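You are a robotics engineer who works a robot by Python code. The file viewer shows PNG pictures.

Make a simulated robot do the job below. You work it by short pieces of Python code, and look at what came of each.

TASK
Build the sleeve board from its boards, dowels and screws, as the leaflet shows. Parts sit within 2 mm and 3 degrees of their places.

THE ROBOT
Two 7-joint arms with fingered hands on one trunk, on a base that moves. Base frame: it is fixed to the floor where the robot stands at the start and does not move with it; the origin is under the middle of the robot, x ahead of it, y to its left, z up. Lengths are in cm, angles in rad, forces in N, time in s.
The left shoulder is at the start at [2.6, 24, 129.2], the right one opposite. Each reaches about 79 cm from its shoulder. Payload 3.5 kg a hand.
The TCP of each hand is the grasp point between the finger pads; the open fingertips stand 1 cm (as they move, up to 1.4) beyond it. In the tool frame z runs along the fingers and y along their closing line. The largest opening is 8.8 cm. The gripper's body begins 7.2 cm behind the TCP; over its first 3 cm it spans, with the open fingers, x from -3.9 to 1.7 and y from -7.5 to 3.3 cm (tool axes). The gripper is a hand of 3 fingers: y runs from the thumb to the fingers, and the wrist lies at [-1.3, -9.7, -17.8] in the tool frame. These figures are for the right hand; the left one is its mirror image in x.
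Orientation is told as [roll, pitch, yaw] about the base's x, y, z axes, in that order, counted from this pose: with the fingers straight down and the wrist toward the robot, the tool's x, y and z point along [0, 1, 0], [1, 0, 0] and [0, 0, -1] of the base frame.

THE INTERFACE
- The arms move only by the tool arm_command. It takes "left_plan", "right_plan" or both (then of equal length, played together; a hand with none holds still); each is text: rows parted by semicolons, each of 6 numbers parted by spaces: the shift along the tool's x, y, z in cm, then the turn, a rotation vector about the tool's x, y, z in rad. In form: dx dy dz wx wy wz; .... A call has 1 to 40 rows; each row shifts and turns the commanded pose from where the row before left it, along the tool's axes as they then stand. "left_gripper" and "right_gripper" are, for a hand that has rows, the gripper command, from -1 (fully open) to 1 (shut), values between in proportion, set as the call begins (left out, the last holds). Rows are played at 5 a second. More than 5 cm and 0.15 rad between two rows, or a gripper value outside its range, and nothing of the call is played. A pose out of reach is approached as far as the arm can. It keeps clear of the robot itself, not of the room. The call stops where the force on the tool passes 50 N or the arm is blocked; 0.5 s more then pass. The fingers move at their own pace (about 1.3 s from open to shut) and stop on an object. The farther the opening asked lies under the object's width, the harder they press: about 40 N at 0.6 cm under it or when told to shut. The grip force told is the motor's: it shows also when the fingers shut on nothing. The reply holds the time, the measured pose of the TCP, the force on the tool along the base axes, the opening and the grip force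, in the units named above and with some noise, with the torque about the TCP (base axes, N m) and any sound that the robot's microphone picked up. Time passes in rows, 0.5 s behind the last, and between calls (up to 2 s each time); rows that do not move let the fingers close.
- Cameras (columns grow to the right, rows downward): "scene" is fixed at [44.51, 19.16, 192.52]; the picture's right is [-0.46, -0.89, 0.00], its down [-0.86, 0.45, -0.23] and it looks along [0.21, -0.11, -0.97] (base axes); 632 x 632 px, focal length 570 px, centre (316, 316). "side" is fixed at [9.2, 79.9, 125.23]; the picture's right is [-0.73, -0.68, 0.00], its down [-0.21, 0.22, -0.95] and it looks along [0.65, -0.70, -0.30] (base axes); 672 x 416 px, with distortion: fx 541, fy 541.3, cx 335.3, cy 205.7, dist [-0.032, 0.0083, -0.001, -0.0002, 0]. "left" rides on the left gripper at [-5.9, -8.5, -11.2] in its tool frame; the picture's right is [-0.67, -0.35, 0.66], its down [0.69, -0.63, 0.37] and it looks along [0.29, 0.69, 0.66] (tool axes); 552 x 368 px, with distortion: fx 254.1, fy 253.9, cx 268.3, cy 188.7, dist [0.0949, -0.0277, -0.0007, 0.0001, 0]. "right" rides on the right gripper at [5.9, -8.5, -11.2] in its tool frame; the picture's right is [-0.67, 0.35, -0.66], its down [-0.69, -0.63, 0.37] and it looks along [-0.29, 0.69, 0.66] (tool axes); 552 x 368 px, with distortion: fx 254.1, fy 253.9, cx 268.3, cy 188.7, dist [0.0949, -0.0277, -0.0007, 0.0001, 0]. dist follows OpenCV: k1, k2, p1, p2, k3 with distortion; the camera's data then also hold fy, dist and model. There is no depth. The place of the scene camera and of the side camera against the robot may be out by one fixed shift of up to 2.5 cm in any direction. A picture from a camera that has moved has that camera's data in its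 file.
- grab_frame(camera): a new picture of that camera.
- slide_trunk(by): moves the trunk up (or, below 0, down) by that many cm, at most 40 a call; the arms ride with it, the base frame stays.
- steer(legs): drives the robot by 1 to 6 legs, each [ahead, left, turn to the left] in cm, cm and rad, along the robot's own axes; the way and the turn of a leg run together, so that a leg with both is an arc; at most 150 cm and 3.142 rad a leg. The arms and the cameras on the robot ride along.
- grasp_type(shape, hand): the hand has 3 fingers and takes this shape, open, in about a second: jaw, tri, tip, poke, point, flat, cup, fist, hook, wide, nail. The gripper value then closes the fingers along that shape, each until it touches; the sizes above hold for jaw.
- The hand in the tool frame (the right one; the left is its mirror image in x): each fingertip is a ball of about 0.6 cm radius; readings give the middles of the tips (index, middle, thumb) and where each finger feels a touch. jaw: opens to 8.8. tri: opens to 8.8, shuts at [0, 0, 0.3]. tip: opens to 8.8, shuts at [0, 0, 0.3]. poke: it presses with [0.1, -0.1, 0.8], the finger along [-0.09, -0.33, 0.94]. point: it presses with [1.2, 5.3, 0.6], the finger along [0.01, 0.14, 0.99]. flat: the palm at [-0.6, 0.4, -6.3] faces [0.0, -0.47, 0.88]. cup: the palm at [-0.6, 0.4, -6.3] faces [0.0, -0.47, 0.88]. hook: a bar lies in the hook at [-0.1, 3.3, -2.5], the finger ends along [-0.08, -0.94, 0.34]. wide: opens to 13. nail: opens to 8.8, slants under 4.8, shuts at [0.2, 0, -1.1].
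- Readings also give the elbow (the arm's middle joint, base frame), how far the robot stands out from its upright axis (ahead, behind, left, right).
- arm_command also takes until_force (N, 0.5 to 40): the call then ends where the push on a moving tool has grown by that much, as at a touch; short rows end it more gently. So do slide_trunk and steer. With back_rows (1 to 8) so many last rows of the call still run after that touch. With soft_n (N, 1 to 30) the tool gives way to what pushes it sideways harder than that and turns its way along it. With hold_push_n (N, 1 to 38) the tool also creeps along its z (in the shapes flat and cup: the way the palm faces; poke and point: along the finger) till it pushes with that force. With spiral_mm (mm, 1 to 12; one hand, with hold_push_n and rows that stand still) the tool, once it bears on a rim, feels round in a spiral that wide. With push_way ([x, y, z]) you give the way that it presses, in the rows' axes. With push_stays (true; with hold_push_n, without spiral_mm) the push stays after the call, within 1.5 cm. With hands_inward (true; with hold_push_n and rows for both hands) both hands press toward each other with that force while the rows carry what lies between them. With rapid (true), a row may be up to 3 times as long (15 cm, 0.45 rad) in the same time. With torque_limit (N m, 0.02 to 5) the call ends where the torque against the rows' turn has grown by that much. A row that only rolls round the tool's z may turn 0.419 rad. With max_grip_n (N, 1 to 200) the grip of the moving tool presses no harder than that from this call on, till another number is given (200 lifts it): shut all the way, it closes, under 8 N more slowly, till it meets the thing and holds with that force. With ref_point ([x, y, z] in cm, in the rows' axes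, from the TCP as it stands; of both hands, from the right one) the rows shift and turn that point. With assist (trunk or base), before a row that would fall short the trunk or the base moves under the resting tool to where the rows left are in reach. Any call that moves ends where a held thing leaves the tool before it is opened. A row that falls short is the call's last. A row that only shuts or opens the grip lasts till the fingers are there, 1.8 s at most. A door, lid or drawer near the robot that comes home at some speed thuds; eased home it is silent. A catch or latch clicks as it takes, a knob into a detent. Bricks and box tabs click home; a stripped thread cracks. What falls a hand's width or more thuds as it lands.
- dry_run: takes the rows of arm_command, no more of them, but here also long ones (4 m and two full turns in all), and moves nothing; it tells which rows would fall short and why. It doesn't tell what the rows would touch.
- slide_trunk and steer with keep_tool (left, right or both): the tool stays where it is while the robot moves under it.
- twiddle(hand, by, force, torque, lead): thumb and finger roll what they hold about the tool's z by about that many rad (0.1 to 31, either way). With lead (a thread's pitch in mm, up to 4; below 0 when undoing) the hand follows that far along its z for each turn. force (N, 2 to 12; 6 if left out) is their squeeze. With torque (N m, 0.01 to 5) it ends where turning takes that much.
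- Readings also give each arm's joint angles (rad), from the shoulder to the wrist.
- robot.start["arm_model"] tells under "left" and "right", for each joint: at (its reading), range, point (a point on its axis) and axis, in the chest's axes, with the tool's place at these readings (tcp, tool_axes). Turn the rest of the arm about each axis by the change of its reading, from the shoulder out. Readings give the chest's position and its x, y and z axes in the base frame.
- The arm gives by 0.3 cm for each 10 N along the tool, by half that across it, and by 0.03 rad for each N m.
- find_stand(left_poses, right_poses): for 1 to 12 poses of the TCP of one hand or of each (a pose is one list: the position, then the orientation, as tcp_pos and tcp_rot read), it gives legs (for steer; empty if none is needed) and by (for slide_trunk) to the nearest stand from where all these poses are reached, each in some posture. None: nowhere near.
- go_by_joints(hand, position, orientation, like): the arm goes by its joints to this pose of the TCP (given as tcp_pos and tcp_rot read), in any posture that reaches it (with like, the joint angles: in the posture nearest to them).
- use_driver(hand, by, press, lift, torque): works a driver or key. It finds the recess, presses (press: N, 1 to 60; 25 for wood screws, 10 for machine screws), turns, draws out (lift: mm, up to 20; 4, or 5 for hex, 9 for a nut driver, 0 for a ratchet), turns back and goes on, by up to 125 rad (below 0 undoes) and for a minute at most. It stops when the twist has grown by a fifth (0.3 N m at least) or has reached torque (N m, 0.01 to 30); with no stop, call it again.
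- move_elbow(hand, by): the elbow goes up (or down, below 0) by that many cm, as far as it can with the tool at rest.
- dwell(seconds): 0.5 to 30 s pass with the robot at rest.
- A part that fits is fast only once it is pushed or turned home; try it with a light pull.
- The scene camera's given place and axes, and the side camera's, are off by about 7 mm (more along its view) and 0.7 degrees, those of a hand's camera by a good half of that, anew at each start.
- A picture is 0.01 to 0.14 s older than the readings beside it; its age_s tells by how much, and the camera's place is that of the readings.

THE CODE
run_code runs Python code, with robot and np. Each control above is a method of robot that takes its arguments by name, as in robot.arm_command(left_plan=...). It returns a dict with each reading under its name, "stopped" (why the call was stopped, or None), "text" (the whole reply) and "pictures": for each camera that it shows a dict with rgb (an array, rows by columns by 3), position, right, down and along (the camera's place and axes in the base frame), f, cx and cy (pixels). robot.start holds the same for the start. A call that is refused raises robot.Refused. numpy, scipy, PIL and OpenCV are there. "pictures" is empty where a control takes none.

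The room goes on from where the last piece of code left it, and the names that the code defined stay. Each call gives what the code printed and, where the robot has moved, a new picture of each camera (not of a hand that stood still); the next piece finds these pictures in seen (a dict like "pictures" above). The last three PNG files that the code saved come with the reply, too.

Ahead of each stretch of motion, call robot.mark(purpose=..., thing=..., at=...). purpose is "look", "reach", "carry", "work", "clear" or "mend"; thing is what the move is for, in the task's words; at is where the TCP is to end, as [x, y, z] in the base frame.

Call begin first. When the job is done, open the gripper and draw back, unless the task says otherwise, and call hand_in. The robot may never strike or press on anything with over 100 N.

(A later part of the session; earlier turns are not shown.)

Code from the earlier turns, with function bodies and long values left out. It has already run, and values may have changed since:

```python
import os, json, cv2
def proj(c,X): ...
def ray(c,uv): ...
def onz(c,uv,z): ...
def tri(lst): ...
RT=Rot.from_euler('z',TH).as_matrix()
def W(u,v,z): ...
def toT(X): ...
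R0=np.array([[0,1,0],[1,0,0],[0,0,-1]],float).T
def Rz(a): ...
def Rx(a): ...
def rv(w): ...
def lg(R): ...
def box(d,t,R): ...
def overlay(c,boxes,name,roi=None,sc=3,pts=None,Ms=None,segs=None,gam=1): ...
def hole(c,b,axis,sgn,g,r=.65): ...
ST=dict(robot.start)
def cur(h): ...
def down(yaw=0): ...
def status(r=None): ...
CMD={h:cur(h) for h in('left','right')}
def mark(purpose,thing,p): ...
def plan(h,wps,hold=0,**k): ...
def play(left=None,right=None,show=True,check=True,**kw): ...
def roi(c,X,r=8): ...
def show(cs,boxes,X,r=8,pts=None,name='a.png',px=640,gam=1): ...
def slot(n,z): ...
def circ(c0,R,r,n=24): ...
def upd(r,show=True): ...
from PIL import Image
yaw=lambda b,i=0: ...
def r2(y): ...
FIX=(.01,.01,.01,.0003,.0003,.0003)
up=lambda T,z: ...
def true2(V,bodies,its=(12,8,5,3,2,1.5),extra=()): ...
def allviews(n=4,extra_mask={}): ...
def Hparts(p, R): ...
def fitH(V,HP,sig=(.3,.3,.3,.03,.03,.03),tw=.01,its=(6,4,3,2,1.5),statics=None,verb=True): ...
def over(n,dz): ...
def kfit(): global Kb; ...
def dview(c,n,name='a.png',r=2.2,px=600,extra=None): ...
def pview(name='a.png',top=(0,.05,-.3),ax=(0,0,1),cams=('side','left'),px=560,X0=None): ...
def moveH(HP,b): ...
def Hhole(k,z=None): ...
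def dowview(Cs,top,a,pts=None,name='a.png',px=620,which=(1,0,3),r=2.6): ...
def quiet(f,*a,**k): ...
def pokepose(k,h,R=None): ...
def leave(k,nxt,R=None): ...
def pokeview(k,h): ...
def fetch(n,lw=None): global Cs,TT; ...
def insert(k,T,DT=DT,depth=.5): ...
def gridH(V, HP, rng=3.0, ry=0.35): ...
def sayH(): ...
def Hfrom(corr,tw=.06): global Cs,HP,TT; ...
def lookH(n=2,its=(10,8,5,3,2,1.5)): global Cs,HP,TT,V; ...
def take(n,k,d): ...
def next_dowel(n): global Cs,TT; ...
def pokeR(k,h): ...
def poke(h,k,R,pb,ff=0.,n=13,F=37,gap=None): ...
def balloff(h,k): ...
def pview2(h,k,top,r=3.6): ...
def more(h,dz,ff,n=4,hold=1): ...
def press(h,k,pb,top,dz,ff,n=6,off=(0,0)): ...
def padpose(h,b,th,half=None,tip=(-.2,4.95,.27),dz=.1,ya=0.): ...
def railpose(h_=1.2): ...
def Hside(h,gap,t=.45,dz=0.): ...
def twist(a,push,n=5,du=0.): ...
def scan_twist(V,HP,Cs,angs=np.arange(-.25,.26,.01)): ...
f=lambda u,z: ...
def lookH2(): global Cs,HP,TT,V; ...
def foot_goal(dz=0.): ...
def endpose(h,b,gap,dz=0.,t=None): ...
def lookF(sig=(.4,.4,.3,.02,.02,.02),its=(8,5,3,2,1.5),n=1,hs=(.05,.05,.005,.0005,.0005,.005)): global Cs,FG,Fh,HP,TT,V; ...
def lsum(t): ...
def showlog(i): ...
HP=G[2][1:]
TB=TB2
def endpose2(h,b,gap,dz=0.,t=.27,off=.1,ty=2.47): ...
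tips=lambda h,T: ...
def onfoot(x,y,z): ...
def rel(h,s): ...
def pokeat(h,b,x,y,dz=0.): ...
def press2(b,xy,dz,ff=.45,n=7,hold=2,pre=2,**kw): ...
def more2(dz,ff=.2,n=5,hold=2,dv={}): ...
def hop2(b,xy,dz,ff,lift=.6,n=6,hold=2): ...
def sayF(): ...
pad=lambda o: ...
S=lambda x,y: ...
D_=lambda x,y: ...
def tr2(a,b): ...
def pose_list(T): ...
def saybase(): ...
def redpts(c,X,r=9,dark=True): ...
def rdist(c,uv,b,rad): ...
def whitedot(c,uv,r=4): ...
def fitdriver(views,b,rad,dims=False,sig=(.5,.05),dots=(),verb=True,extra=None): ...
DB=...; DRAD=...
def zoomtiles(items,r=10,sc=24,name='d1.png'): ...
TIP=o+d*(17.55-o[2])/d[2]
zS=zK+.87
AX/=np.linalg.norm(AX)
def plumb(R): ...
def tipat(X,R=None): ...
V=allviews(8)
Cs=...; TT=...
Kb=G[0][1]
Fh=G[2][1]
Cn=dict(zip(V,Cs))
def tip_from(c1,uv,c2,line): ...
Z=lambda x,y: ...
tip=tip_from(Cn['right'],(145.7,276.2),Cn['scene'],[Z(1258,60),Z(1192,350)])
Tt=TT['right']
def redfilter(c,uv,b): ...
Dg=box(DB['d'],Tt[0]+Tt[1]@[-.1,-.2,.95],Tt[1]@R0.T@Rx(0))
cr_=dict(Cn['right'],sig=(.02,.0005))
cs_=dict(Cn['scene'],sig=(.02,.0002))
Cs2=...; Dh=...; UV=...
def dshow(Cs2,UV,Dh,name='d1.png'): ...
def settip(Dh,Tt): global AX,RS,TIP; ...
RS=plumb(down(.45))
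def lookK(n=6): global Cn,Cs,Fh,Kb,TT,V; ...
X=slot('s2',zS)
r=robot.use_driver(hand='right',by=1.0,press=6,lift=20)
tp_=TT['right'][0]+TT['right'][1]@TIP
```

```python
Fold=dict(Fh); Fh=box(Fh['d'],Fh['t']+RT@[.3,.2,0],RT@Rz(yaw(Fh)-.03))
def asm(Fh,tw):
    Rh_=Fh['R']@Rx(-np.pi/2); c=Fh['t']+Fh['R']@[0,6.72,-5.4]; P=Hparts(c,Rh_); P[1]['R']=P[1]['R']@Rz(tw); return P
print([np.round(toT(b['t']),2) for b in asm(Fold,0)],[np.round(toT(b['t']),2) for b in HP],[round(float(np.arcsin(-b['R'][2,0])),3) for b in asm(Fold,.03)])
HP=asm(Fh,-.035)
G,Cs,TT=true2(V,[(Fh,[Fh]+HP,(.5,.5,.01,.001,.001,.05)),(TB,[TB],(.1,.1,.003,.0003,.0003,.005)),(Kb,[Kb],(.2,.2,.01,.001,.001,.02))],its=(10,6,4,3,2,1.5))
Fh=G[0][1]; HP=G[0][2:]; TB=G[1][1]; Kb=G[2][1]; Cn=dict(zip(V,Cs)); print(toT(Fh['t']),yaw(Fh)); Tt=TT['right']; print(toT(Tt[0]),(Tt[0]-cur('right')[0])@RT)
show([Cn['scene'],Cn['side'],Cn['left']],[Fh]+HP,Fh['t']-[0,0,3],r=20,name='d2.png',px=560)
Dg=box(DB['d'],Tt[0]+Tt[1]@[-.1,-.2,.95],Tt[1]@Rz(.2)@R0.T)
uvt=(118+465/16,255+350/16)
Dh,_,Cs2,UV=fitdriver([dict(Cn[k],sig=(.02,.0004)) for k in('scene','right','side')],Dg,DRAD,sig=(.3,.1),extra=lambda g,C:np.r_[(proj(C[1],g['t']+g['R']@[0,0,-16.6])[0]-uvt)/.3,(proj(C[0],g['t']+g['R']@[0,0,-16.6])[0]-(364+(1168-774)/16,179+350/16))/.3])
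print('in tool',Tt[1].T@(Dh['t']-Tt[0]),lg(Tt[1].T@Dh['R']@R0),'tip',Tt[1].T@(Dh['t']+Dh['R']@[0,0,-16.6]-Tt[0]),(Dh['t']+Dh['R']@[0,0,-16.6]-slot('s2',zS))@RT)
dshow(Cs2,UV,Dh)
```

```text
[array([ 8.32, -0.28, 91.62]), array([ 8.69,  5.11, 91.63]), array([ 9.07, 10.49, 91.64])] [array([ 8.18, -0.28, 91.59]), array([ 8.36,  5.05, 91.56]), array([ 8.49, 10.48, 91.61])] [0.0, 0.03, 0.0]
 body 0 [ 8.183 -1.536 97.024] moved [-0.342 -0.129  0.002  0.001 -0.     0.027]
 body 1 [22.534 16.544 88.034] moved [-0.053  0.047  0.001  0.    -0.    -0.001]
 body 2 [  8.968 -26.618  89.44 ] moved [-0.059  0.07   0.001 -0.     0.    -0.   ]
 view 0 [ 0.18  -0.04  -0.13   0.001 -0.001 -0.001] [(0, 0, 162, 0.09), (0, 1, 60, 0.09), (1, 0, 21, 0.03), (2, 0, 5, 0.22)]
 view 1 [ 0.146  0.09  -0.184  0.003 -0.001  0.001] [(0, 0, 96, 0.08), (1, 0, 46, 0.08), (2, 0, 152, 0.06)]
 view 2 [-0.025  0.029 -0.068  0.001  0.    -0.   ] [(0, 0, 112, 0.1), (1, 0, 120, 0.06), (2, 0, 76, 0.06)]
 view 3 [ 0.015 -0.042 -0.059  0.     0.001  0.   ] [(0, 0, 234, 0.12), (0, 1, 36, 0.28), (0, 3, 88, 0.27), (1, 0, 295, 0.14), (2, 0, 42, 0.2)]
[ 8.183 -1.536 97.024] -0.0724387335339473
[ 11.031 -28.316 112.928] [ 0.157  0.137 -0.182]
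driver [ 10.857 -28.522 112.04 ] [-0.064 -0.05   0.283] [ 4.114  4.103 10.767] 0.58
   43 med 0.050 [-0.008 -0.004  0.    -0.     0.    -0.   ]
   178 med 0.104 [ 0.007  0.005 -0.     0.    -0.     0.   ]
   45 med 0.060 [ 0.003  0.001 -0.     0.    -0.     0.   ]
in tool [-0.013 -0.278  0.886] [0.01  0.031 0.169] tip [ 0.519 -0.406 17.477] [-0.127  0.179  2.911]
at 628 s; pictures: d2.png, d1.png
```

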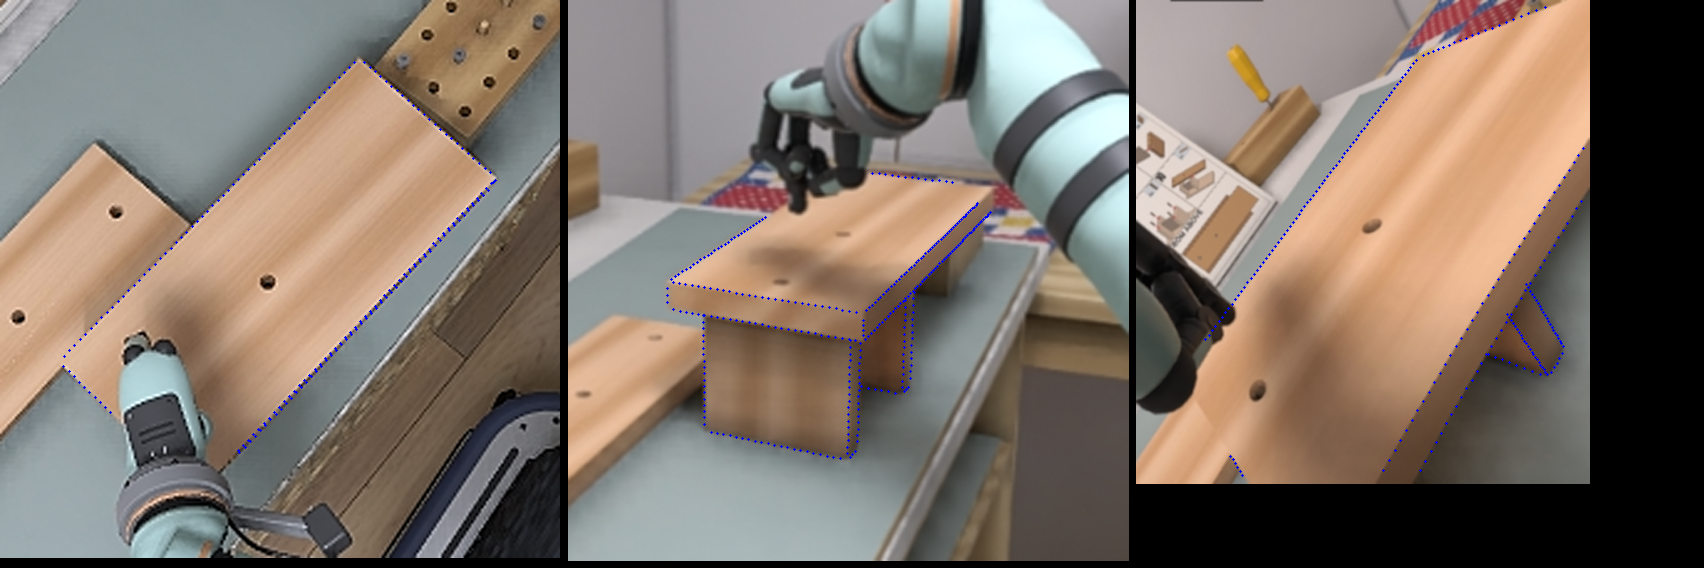

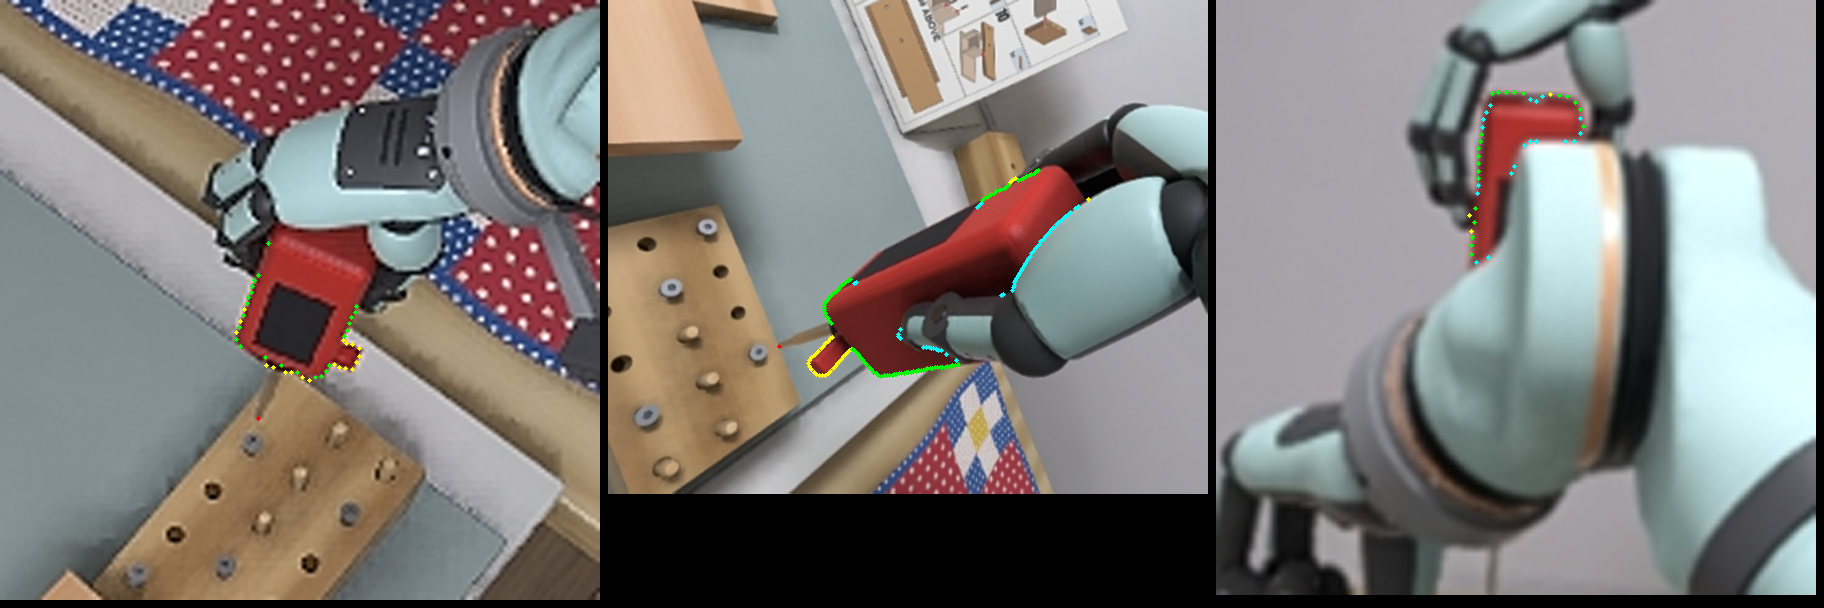

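```python
settip(Dh,Tt); CMD['right']=(cur('right')[0]+.9*(Tt[0]-cur('right')[0]),rv(.7*lg(Tt[1]@cur('right')[1].T))@cur('right')[1])
RS=plumb(down(.45)); X=slot('s2',zS)
mark('mend','screw',tipat(X+[0,0,.5])[0])
r=play(right=plan('right',[tipat(X+[0,0,1.2]),tipat(X+[0,0,.5])],v=.7,w=.025,blend=.4,hold=1),check=False)
lookK(8); X=slot('s2',zS); tp_=TT['right'][0]+TT['right'][1]@TIP; print((tp_-X)@RT)
def bitview(X,tp_,r=16,sc=24,cams=('right','scene')):
    ims=[]
    for k in cams:
        c=Cn[k]; uv=proj(c,X+[0,0,.6])[0]; q=(int(uv[0]-r),int(uv[1]-r),int(uv[0]-r)+2*r,int(uv[1]-r)+2*r)
        im=c['rgb'][q[1]:q[3],q[0]:q[2]].astype(float); lo,hi=np.percentile(im,1),np.percentile(im,99.5); im=np.clip((im-lo)/(hi-lo),0,1)*255
        o=cv2.resize(im.astype(np.uint8),None,fx=sc,fy=sc,interpolation=cv2.INTER_CUBIC); f=lambda p:(int((p[0]-q[0])*sc),int((p[1]-q[1])*sc))
        ax=-TT['right'][1]@AX
        for p in proj(c,np.concatenate([tp_+ax*s+.0 for s in np.arange(0,4.1,.5)[:,None]]).reshape(-1,3)): cv2.circle(o,f(p),2,(255,0,0),-1)
        for p in proj(c,circ(X,np.eye(3),.5,16)): cv2.circle(o,f(p),2,(0,0,255),-1)
        cv2.circle(o,f(proj(c,X)[0]),2,(0,255,0),-1); ims.append(o); print(k,q[:2],end=' ')
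    Image.fromarray(np.concatenate(ims,1)).save('d1.png')
bitview(X,tp_)
```

```text
L [  8.533   8.749 102.71 ] dcmd [-0.043 -0.025  0.02 ] [-0.002 -0.002 -0.001] F [-0.5  0.3 -0.4] M [-0.01  0.01  0.03] w 0.0 0.0
R [ 12.144 -29.634 110.51 ] dcmd [-0.032 -0.152 -0.06 ] [-0.007  0.002  0.004] F [ 0.4  0.1 -2.5] M [ 0.01  0.01 -0.01] w 2.42 40.0
  > right_touch: [[0.31, 1.92, 0.31], [-1.01, 1.67, 0.3], [0.58, -2.35, 0.34]]
  > right joints allow a turn about the tool's z of: [1.222, -1.92]
true [ 12.259 -29.554 110.477] [ 0.084 -0.073 -0.093] [[0.25, 2.0, 0.25], [-1.08, 1.91, 0.33], [0.58, -2.61, 0.27]]
[ 0.062 -0.11   0.407]
right (131, 259) scene (371, 189)
at 630 s; pictures: scene, right, side, d1.png
```

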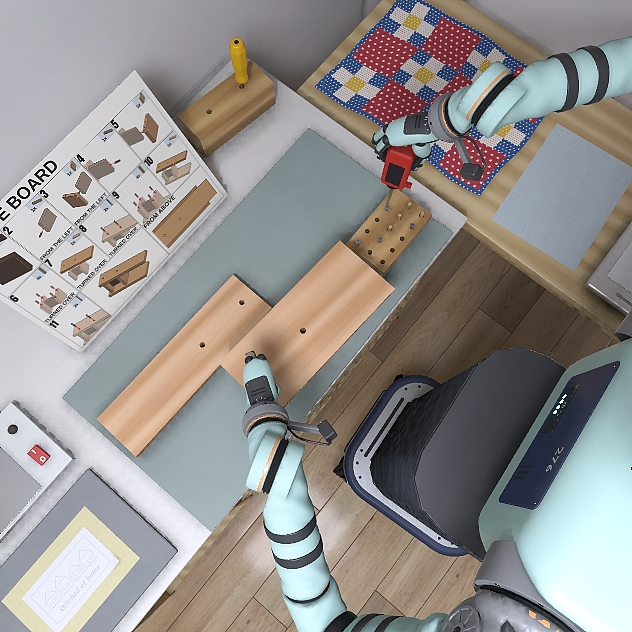

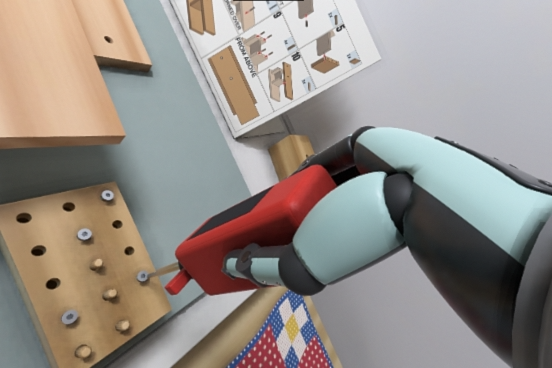

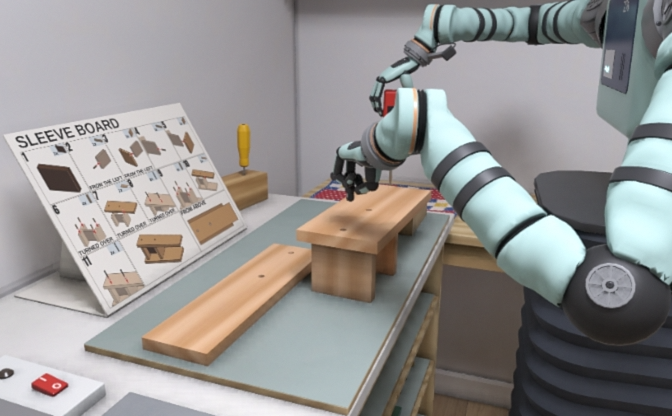

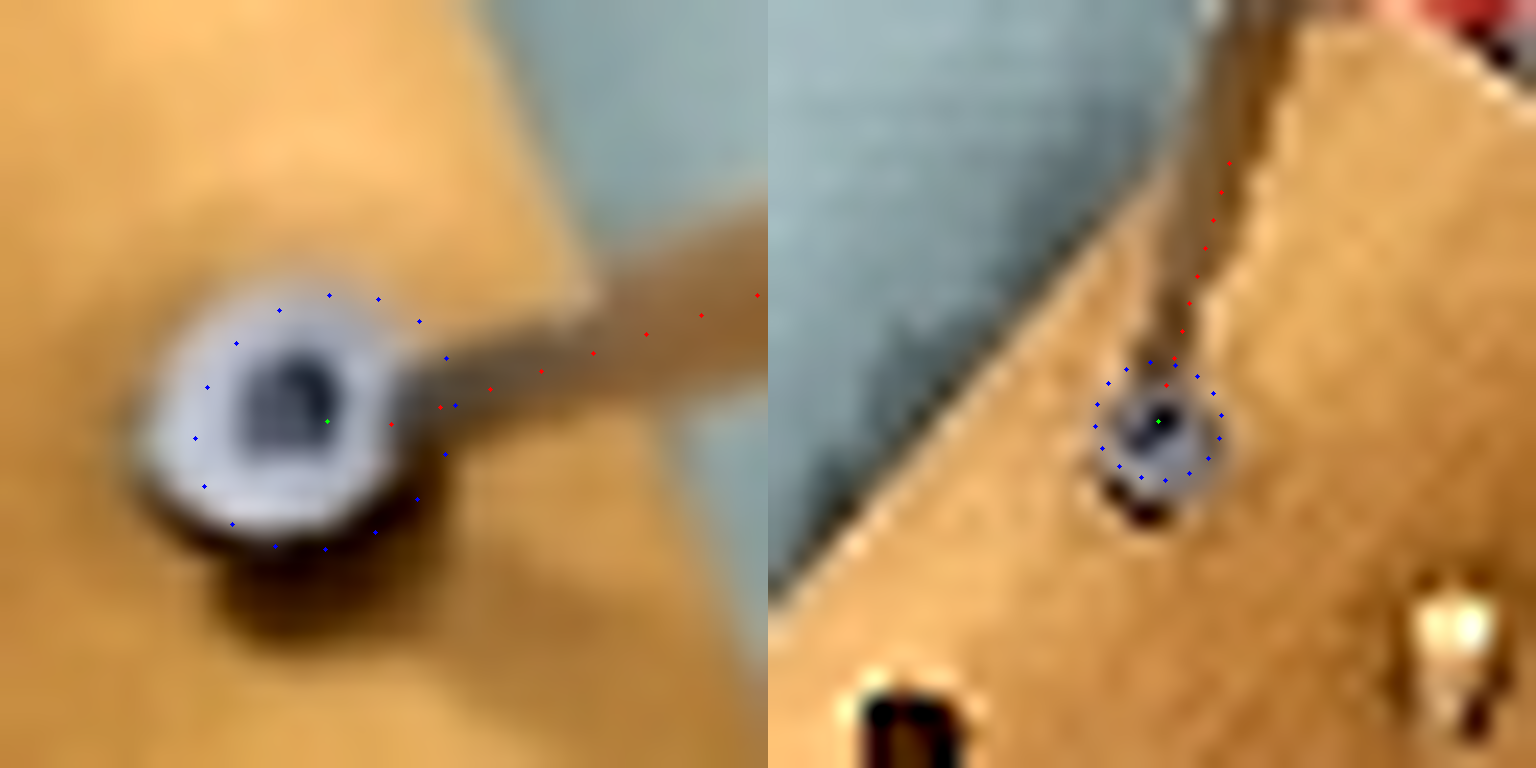

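```python
ZR=lambda x,y,o=(131,259):(o[0]+x/24,o[1]+y/24); ZS=lambda x,y,o=(371,189):(o[0]+(x-768)/24,o[1]+y/24)
rec=tri([(Cn['right'],ZR(290,408)),(Cn['scene'],ZS(1156,432))]); print(toT(rec),(rec-X)@RT,(np.ravel(onz(Cn['right'],ZR(290,408),zS))-X)@RT,(np.ravel(onz(Cn['scene'],ZS(1156,432),zS))-X)@RT)
tip=tip_from(Cn['right'],ZR(394,415),Cn['scene'],[ZS(1252,60),ZS(1175,325)]); print(toT(tip),(tip-X)@RT,(tip-rec)@RT,TT['right'][1].T@(tip-TT['right'][0]))
```

```text
[ 11.873 -29.532  92.599] [-0.077  0.109  0.016] [-0.106  0.123  0.   ] [-0.042  0.082  0.   ]
[ 12.078 -29.73   92.871] [ 0.128 -0.089  0.287] [ 0.205 -0.197  0.272] [ 0.513 -0.337 17.597]
at 630 s; pictures: none, as the robot has not moved
```

```python
TIP=TT['right'][1].T@(tip-TT['right'][0]); e=rec-tip; p0,R=CMD['right']; z0=cur('right')[0][2]-(tip[2]-rec[2])
mark('mend','screw',p0+e)
ps=[(p0+e*[.6,.6,0]+[0,0,.25],R),(p0+e*[1,1,0]+[0,0,.3],R),(p0+e*[1,1,0]+[0,0,.1],R),(p0+e*[1,1,0]+[0,0,-.1],R)]+[(p0+e+[0,0,-k*.12],R) for k in range(0,5)]
r=play(right=ps+[ps[-1]]*2,check=False); print('sunk',z0-cur('right')[0][2],np.array(ST['right_mean force'])@RT)
lookK(8); tp_=TT['right'][0]+TT['right'][1]@TIP; print((tp_-rec)@RT); bitview(rec,tp_)
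```

```text
L [  8.554   8.772 102.7  ] dcmd [-0.022 -0.001  0.01 ] [-0.002 -0.002 -0.001] F [ 0.7 -0.1  0.7] M [-0.01  0.03  0.01] w 0.0 0.1
R [ 11.904 -29.38  110.11 ] dcmd [-0.067 -0.096  0.291] [-0.007  0.002  0.004] F [ 0.8  0.2 -0.3] M [ 0.01 -0.01  0.01] w 2.42 39.8
  > right_touch: [[0.37, 1.87, 0.37], [-0.95, 1.66, 0.28], [0.52, -2.39, 0.26]]
  > right joints allow a turn about the tool's z of: [1.222, -1.92]
sunk 0.1283463148466666 [ 0.179  0.217 -1.5  ]
true [ 12.032 -29.278 109.905] [0.061 0.006 0.086] [[0.25, 2.0, 0.25], [-1.08, 1.91, 0.33], [0.58, -2.61, 0.27]]
[-0.019  0.074 -0.3  ]
right (135, 259) scene (371, 189)
at 632 s; pictures: scene, right, side, d1.png
```

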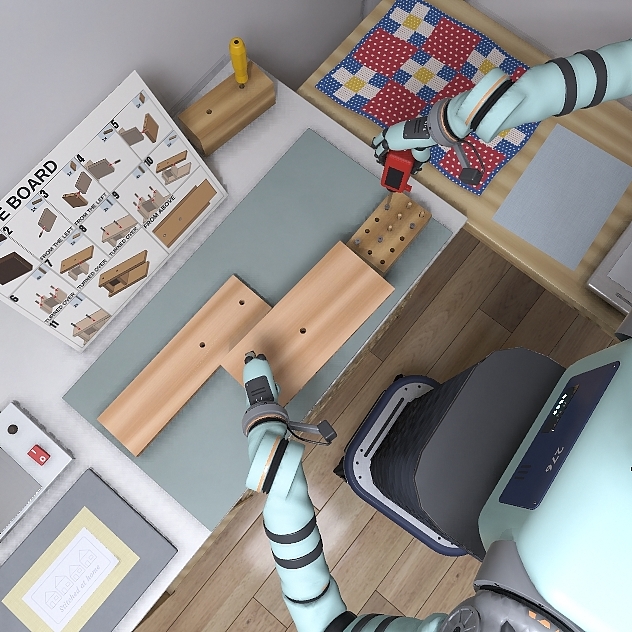

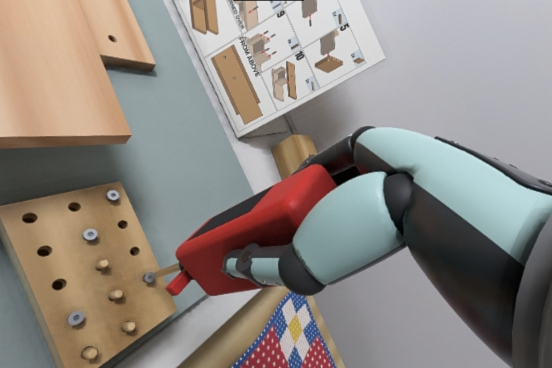

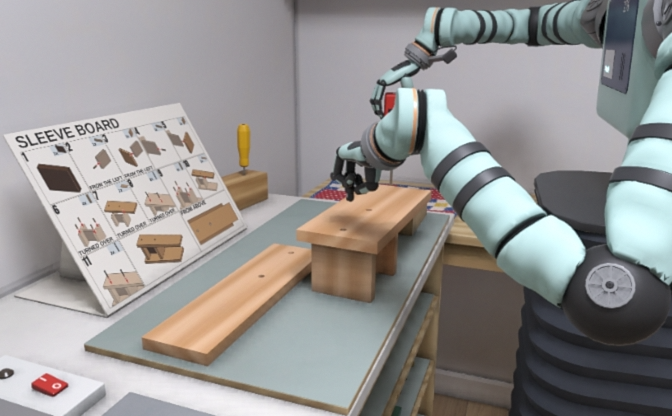

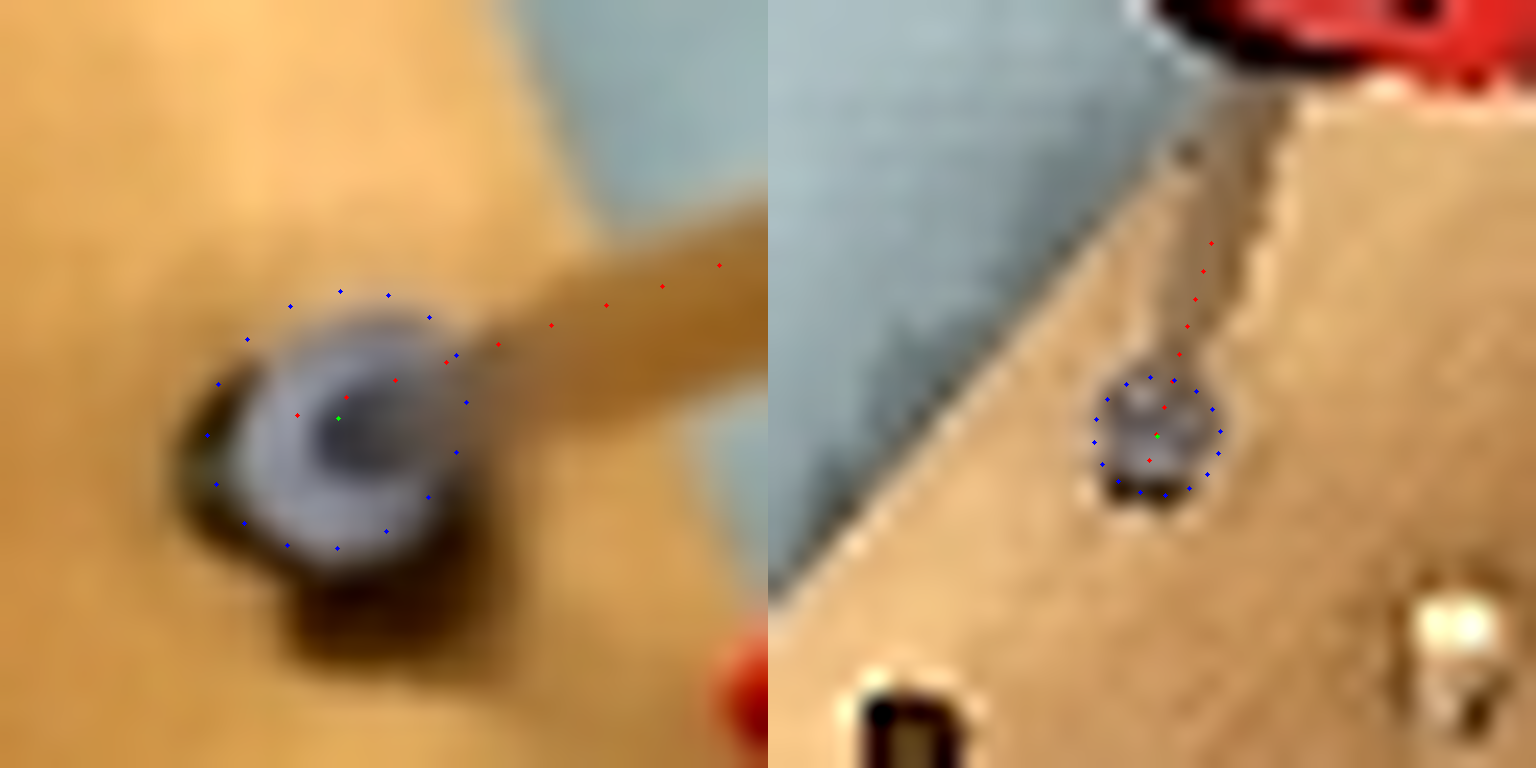

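```python
def roll_at(T,a,dz=0.,P=None):
    P=T[0]+T[1]@TIP if P is None else P; M=Rz(a); return P+M@(T[0]-P)+[0,0,dz],M@T[1]
T0=CMD['right']; zc=cur('right')[0][2]
ps=[roll_at(T0,a,dz) for a,dz in((0,-.1),(-.1,-.2),(-.22,-.25),(-.3,-.27),(-.2,-.28),(-.06,-.3),(.08,-.3),(.22,-.3),(.3,-.3),(.2,-.3),(.08,-.3),(0,-.3),(0,-.3),(0,-.3))]
mark('work','screw',T0[0])
r=play(right=ps,check=False); print('sunk',zc-cur('right')[0][2],np.array(ST['right_mean force'])@RT)
T0=CMD['right']
r=play(right=[up(T0,z) for z in(.3,.7,1.2,1.8,2.4,2.8)],check=False)
lookK(8); tp_=TT['right'][0]+TT['right'][1]@TIP; print((tp_-rec)@RT); bitview(rec+[0,0,1],tp_,r=24,sc=16)
```

```text
L [  8.54    8.789 102.71 ] dcmd [-0.037  0.016  0.02 ] [-0.002 -0.002 -0.001] F [1.  0.6 0.6] M [-0.01  0.    0.02] w 0.0 0.0
R [ 11.854 -29.217 109.7  ] dcmd [-0.118  0.067  0.181] [-0.009 -0.002 -0.003] F [-0.4 -0.6  0.6] M [ 0.02 -0.01  0.03] w 2.43 40.5
  > right_touch: [[0.24, 1.86, 0.32], [-1.07, 1.56, 0.3], [0.47, -2.34, 0.32]]
  > right joints allow a turn about the tool's z of: [1.222, -1.92]
sunk 0.4099999999999966 [0.343 0.245 1.72 ]
L [  8.56    8.759 102.7  ] dcmd [-0.017 -0.014  0.01 ] [-0.002 -0.002 -0.001] F [ 0.1  0.1 -0.3] M [-0.01  0.02  0.02] w 0.0 0.1
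R [ 11.889 -29.363 112.38 ] dcmd [-0.082 -0.079  0.061] [-0.009 -0.002 -0.003] F [-0.3 -0.4 -3.5] M [-0.   -0.03  0.  ] w 2.43 39.7
  > right_touch: [[0.3, 1.9, 0.24], [-0.96, 1.54, 0.31], [0.56, -2.41, 0.36]]
  > right joints allow a turn about the tool's z of: [1.222, -1.745]
true [ 11.964 -29.251 112.244] [-0.007  0.032 -0.075] [[0.25, 2.0, 0.25], [-0.99, 1.92, 0.31], [0.66, -2.74, 0.25]]
[-0.06   0.076  2.038]
right (122, 253) scene (364, 179)
at 637 s; pictures: scene, right, side, d1.png
```

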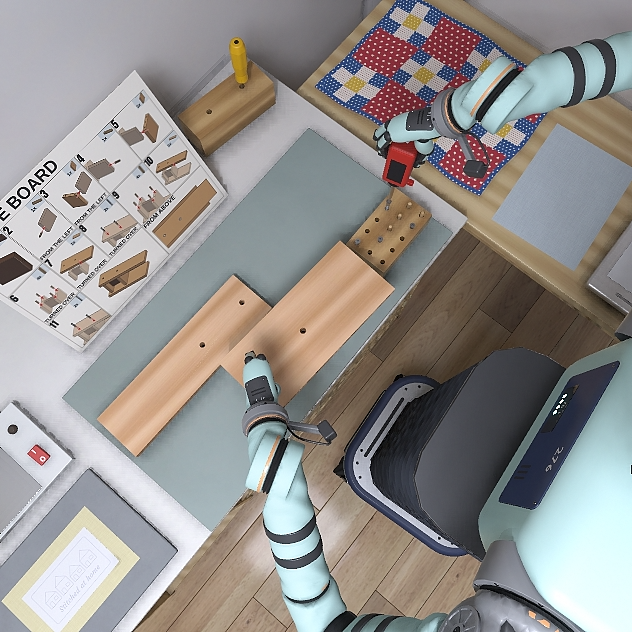

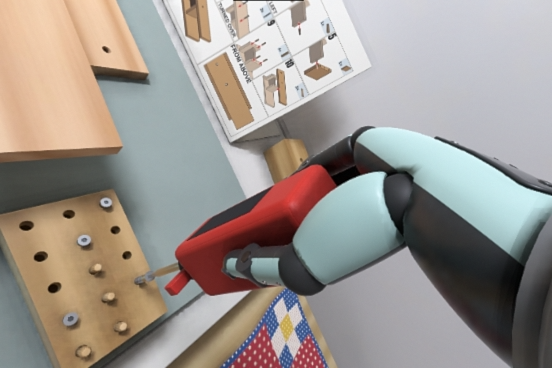

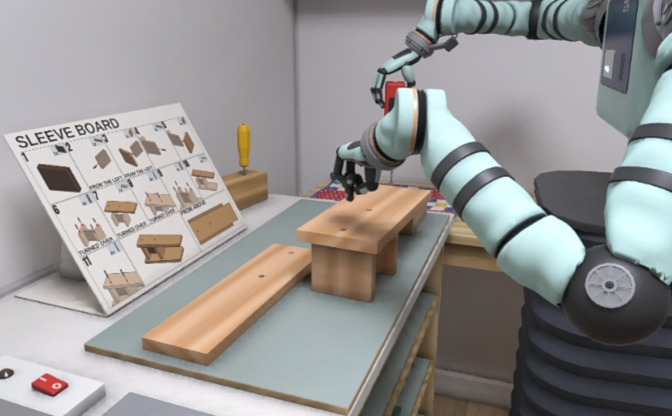

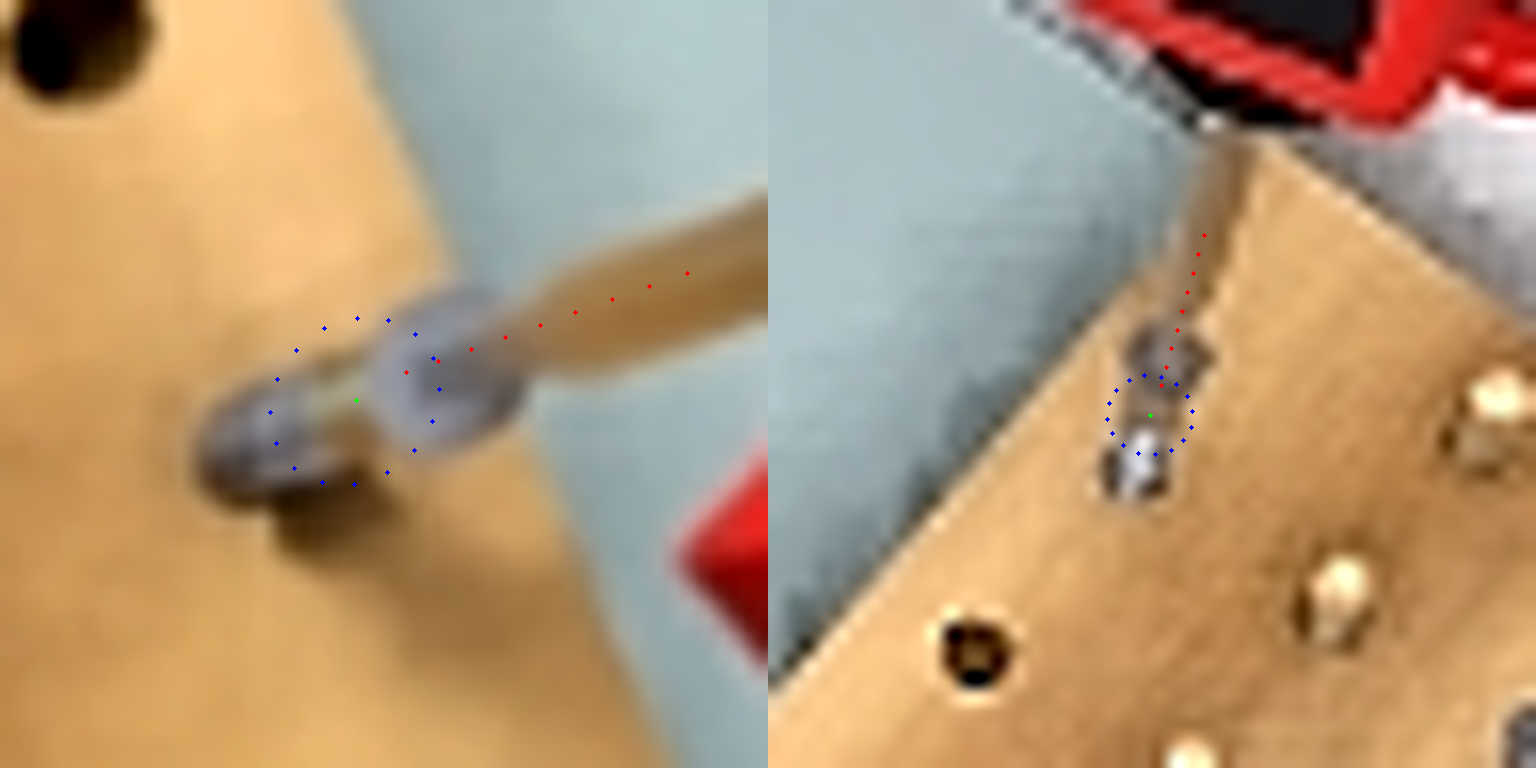

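```python
def lookA(n=4,sig=(.2,.2,.01,.001,.001,.02),its=(6,4,3,2,1.5),statics=True):
    global V,Cs,TT,Cn,Fh,HP
    V=allviews(n)
    G,Cs,TT=quiet(true2,V,[(Fh,[Fh]+HP,sig),(TB,[TB],FIX),(Kb,[Kb],FIX)],its=its); Fh=G[0][1]; HP=G[0][2:]; Cn=dict(zip(V,Cs))
    print('foot',toT(Fh['t']),round(yaw(Fh),3))
    for h in TT: print(' ',h,toT(TT[h][0]),(TT[h][0]-CMD[h][0])@RT,ST[h+'_fingertips'])
lookA()
CMD['left']=(cur('left')[0]+.8*(TT['left'][0]-cur('left')[0]),cur('left')[1])
CMD['right']=(CMD['right'][0]+.8*(TT['right'][0]-CMD['right'][0]),CMD['right'][1])
hA=Fh['t']+Fh['R']@[0,1.25,.9]; T0=CMD['right']; SL=4.7
Tov=tipat(hA+[0,0,SL+1.3],T0[1])
mark('carry','screw',Tov[0])
PR=plan('right',[up(T0,6.),tipat(W(10,-19,104.8),T0[1]),tipat(hA+RT@[0,-2,SL+2.2],T0[1]),Tov],v=2.4,blend=2,ease=3,hold=1)
Tp=pokeat('left',Fh,-1.4,12.2); PL=plan('left',[up(Tp,1.),Tp,(Tp[0]+RT@[.1,0,-.8],Tp[1])],v=.6,blend=.4)
print(len(PR),len(PL))
r=play(left=PL,right=PR)
lookA(6); tp_=TT['right'][0]+TT['right'][1]@TIP; hA=Fh['t']+Fh['R']@[0,1.25,.9]; print((tp_-hA)@RT)
zoomtiles([(Cn[k],proj(Cn[k],hA+[0,0,3])[0],np.array([hA,tp_])) for k in('right','scene','left','side')],r=36 if 0 else 40,sc=6)
```

```text
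foot [ 8.176 -1.544 97.031] -0.073
  left [  8.745   8.721 102.585] [ 0.169 -0.053 -0.105] [[-0.24, 0.0, 0.33], [0.81, -0.39, -3.98], [-0.45, -0.24, -3.38]]
  right [ 11.96  -29.244 112.248] [-0.011  0.04  -0.071] [[0.25, 2.0, 0.25], [-0.99, 1.92, 0.31], [0.66, -2.74, 0.25]]
19 12
L [ 7.467 11.071 98.79 ] dcmd [-0.154  0.061  0.788] [-0.006 -0.007 -0.002] F [-1.1 -0.8 16.3] M [-0.05 -0.07  0.02] w 0.0 0.0
R [  8.378  -0.357 121.5  ] dcmd [-0.048 -0.191 -0.039] [-0.004  0.002  0.002] F [ 0.8  0.5 -3.8] M [ 0.01 -0.    0.02] w 2.43 40.4
  > left_touch: [[-0.15, 0.3, 0.94], -, -]
  > right_touch: [[0.28, 1.9, 0.31], [-0.99, 1.58, 0.35], [0.48, -2.39, 0.26]]
  > left joints allow a turn about the tool's z of: [4.538, -1.047]
  > right joints allow a turn about the tool's z of: [1.396, -2.094]
foot [ 8.177 -1.537 97.03 ] -0.075
  left [ 7.548 11.195 98.601] [-0.072  0.185  0.599] [[-0.16, 0.07, 0.33], [0.81, -0.39, -3.98], [-0.45, -0.24, -3.38]]
  right [  8.41   -0.273 121.413] [-0.017 -0.107 -0.126] [[0.25, 2.0, 0.25], [-0.99, 1.92, 0.31], [0.66, -2.67, 0.33]]
[-0.07  -0.135  5.875]
(96, 238) (262, 286) (299, 36) (329, 152)
at 641 s; pictures: scene, right, left, side, d1.png
```

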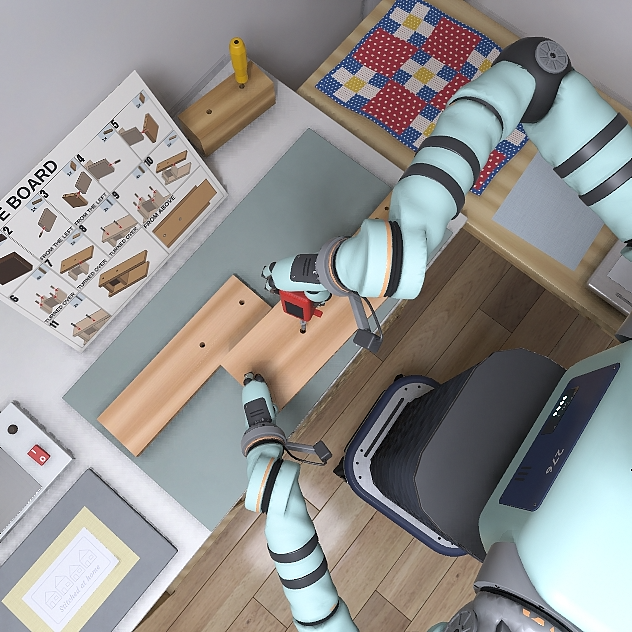

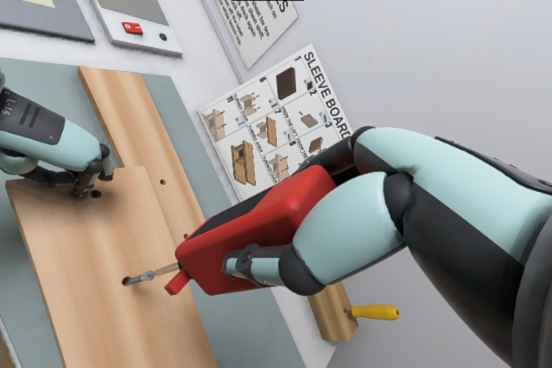

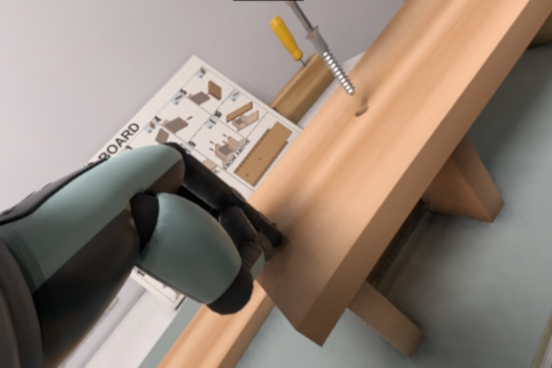

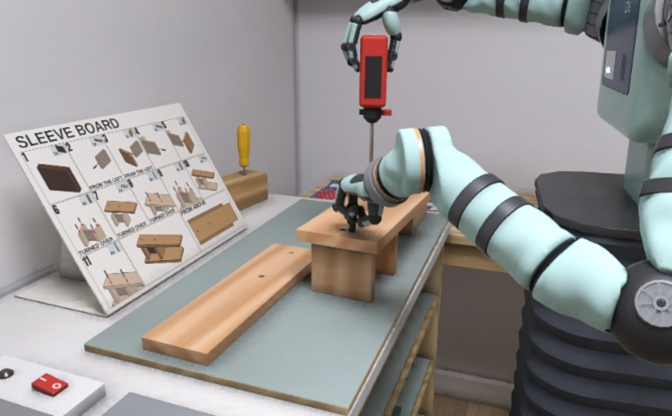

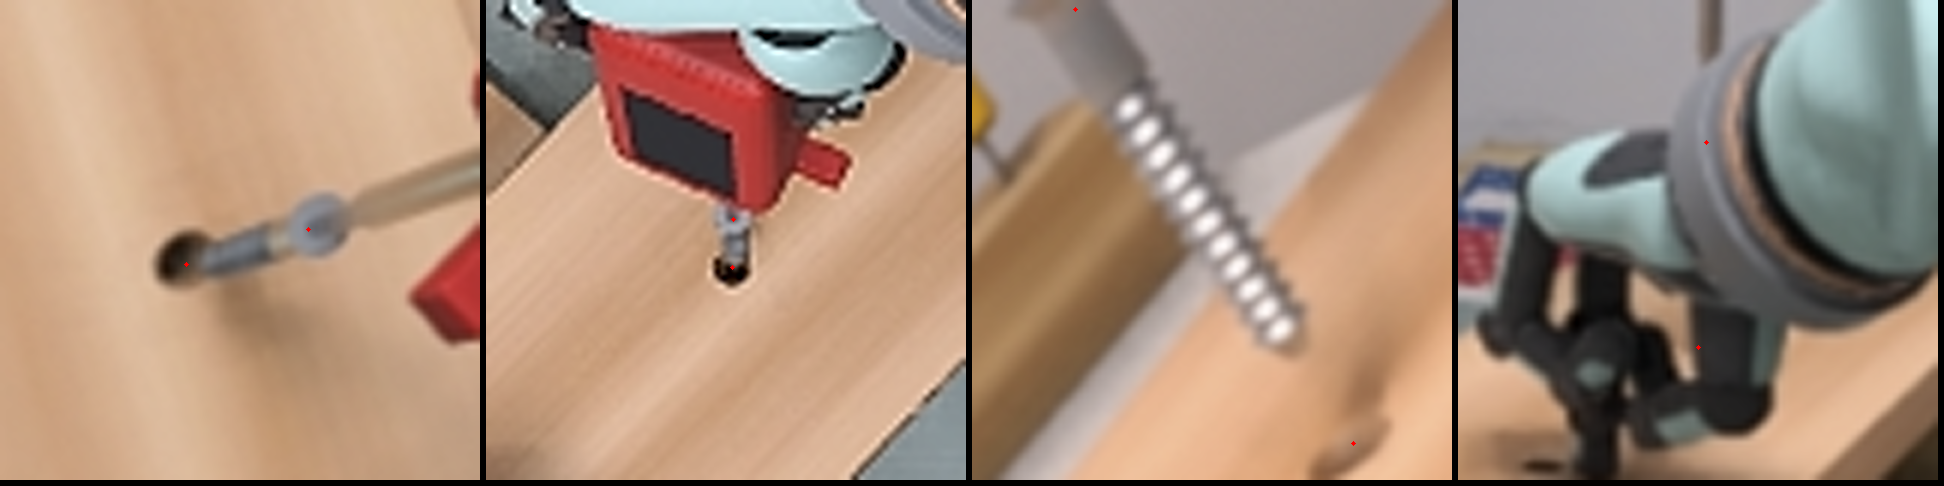

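```python
hol=tri([(Cn['left'],(362.3,110.2)),(Cn['right'],(126.8,281.3)),(Cn['scene'],(303,331))]); print('hole',(hol-hA)@RT,[hole(Cn[k],Fh,2,1,(0,12.05)) for k in('right','scene')] if 0 else '')
pt=tip_from(Cn['left'],(352.0,93.7),Cn['right'],[(96+270/6,238+245/6),(96+205/6,238+261/6)]); print('point',(pt-hA)@RT,(pt-hol)@RT,np.round(proj(Cn['right'],pt)[0],1))
hd=tri([(Cn['left'],(312.5,32.5)),(Cn['right'],(96+319/6,238+224/6)),(Cn['scene'],(303,322.3))]); print('head',(hd-hA)@RT,np.linalg.norm(hd-pt))
zoomtiles([(Cn['left'],proj(Cn['left'],hA+[0,0,3])[0],np.array([hA,hol,pt,hd,pt*[1,1,0]+[0,0,hA[2]]]))],r=60,sc=8)
```

```text
hole [-0.027  0.079  0.028] 
point [ 0.052 -0.097  1.447] [ 0.079 -0.176  1.419] [132.6 280.9]
head [-0.056 -0.106  6.252] 4.805616560206556
(279, 16)
at 641 s; pictures: d1.png
```

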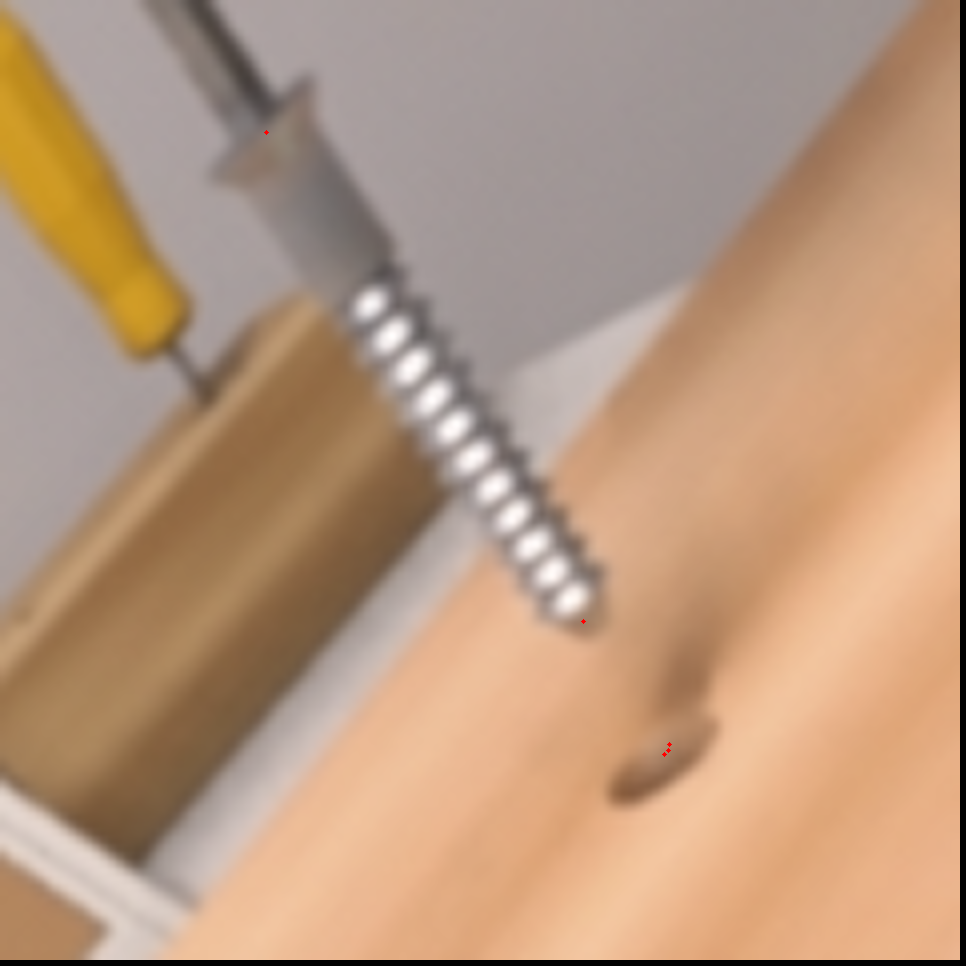

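```python
p0,R=CMD['right']; e=RT@[-.03,.16,0]
mark('carry','screw',p0+e-[0,0,3.4])
ps=[(p0+e*min(1,s*1.6)-[0,0,z],R) for s,z in((.3,.25),(.6,.6),(1,.95),(1,1.3),(1,1.65),(1,2.0),(1,2.35),(1,2.7),(1,3.),(1,3.3),(1,3.55),(1,3.8),(1,4.))]
zc=cur('right')[0][2]
r=play(right=ps,check=False,until_force=4); print('down',zc-cur('right')[0][2])
lookA(4); hA=Fh['t']+Fh['R']@[0,1.27,.9]; tp_=TT['right'][0]+TT['right'][1]@TIP; print((tp_-hA)@RT)
zoomtiles([(Cn['left'],proj(Cn['left'],hA+[0,0,2.5])[0],np.array([hA,tp_]))],r=50,sc=8)
```

```text
STOPPED: stopped in row 13 (right hand): the force on the tool changed by as much as was asked; the commanded pose now lies on the row's line, as far along as the tool got
L [ 7.667 11.236 98.81 ] dcmd [0.047 0.226 0.808] [-0.01  -0.004  0.001] F [ 0.2 -0.7  0.7] M [0.   0.01 0.03] w 0.0 0.1
R [  8.468  -0.069 118.04 ] dcmd [ 0.071 -0.063  0.501] [-0.005  0.004  0.002] F [-0.8  0.7 -2.1] M [-0.02 -0.01  0.  ] w 2.43 39.9
  > right_touch: [[0.32, 1.85, 0.32], [-0.99, 1.66, 0.29], [0.62, -2.4, 0.26]]
  > right joints allow a turn about the tool's z of: [1.396, -2.269]
  > stopped in row 13 (right hand): the force on the tool changed by as much as was asked; the commanded pose now lies on the row's line, as far along as the tool got
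down 3.4599999999999937
foot [ 8.176 -1.529 97.029] -0.075
  left [ 7.757 11.32  98.655] [0.137 0.311 0.653] [[-0.33, -0.49, 0.01], [0.81, -0.39, -3.98], [-0.45, -0.24, -3.38]]
  right [  8.502  -0.079 117.987] [ 0.105 -0.074  0.448] [[0.25, 2.0, 0.25], [-0.99, 1.92, 0.31], [0.66, -2.67, 0.33]]
[0.013 0.006 2.45 ]
(297, 31)
at 645 s; pictures: scene, right, side, d1.png
```

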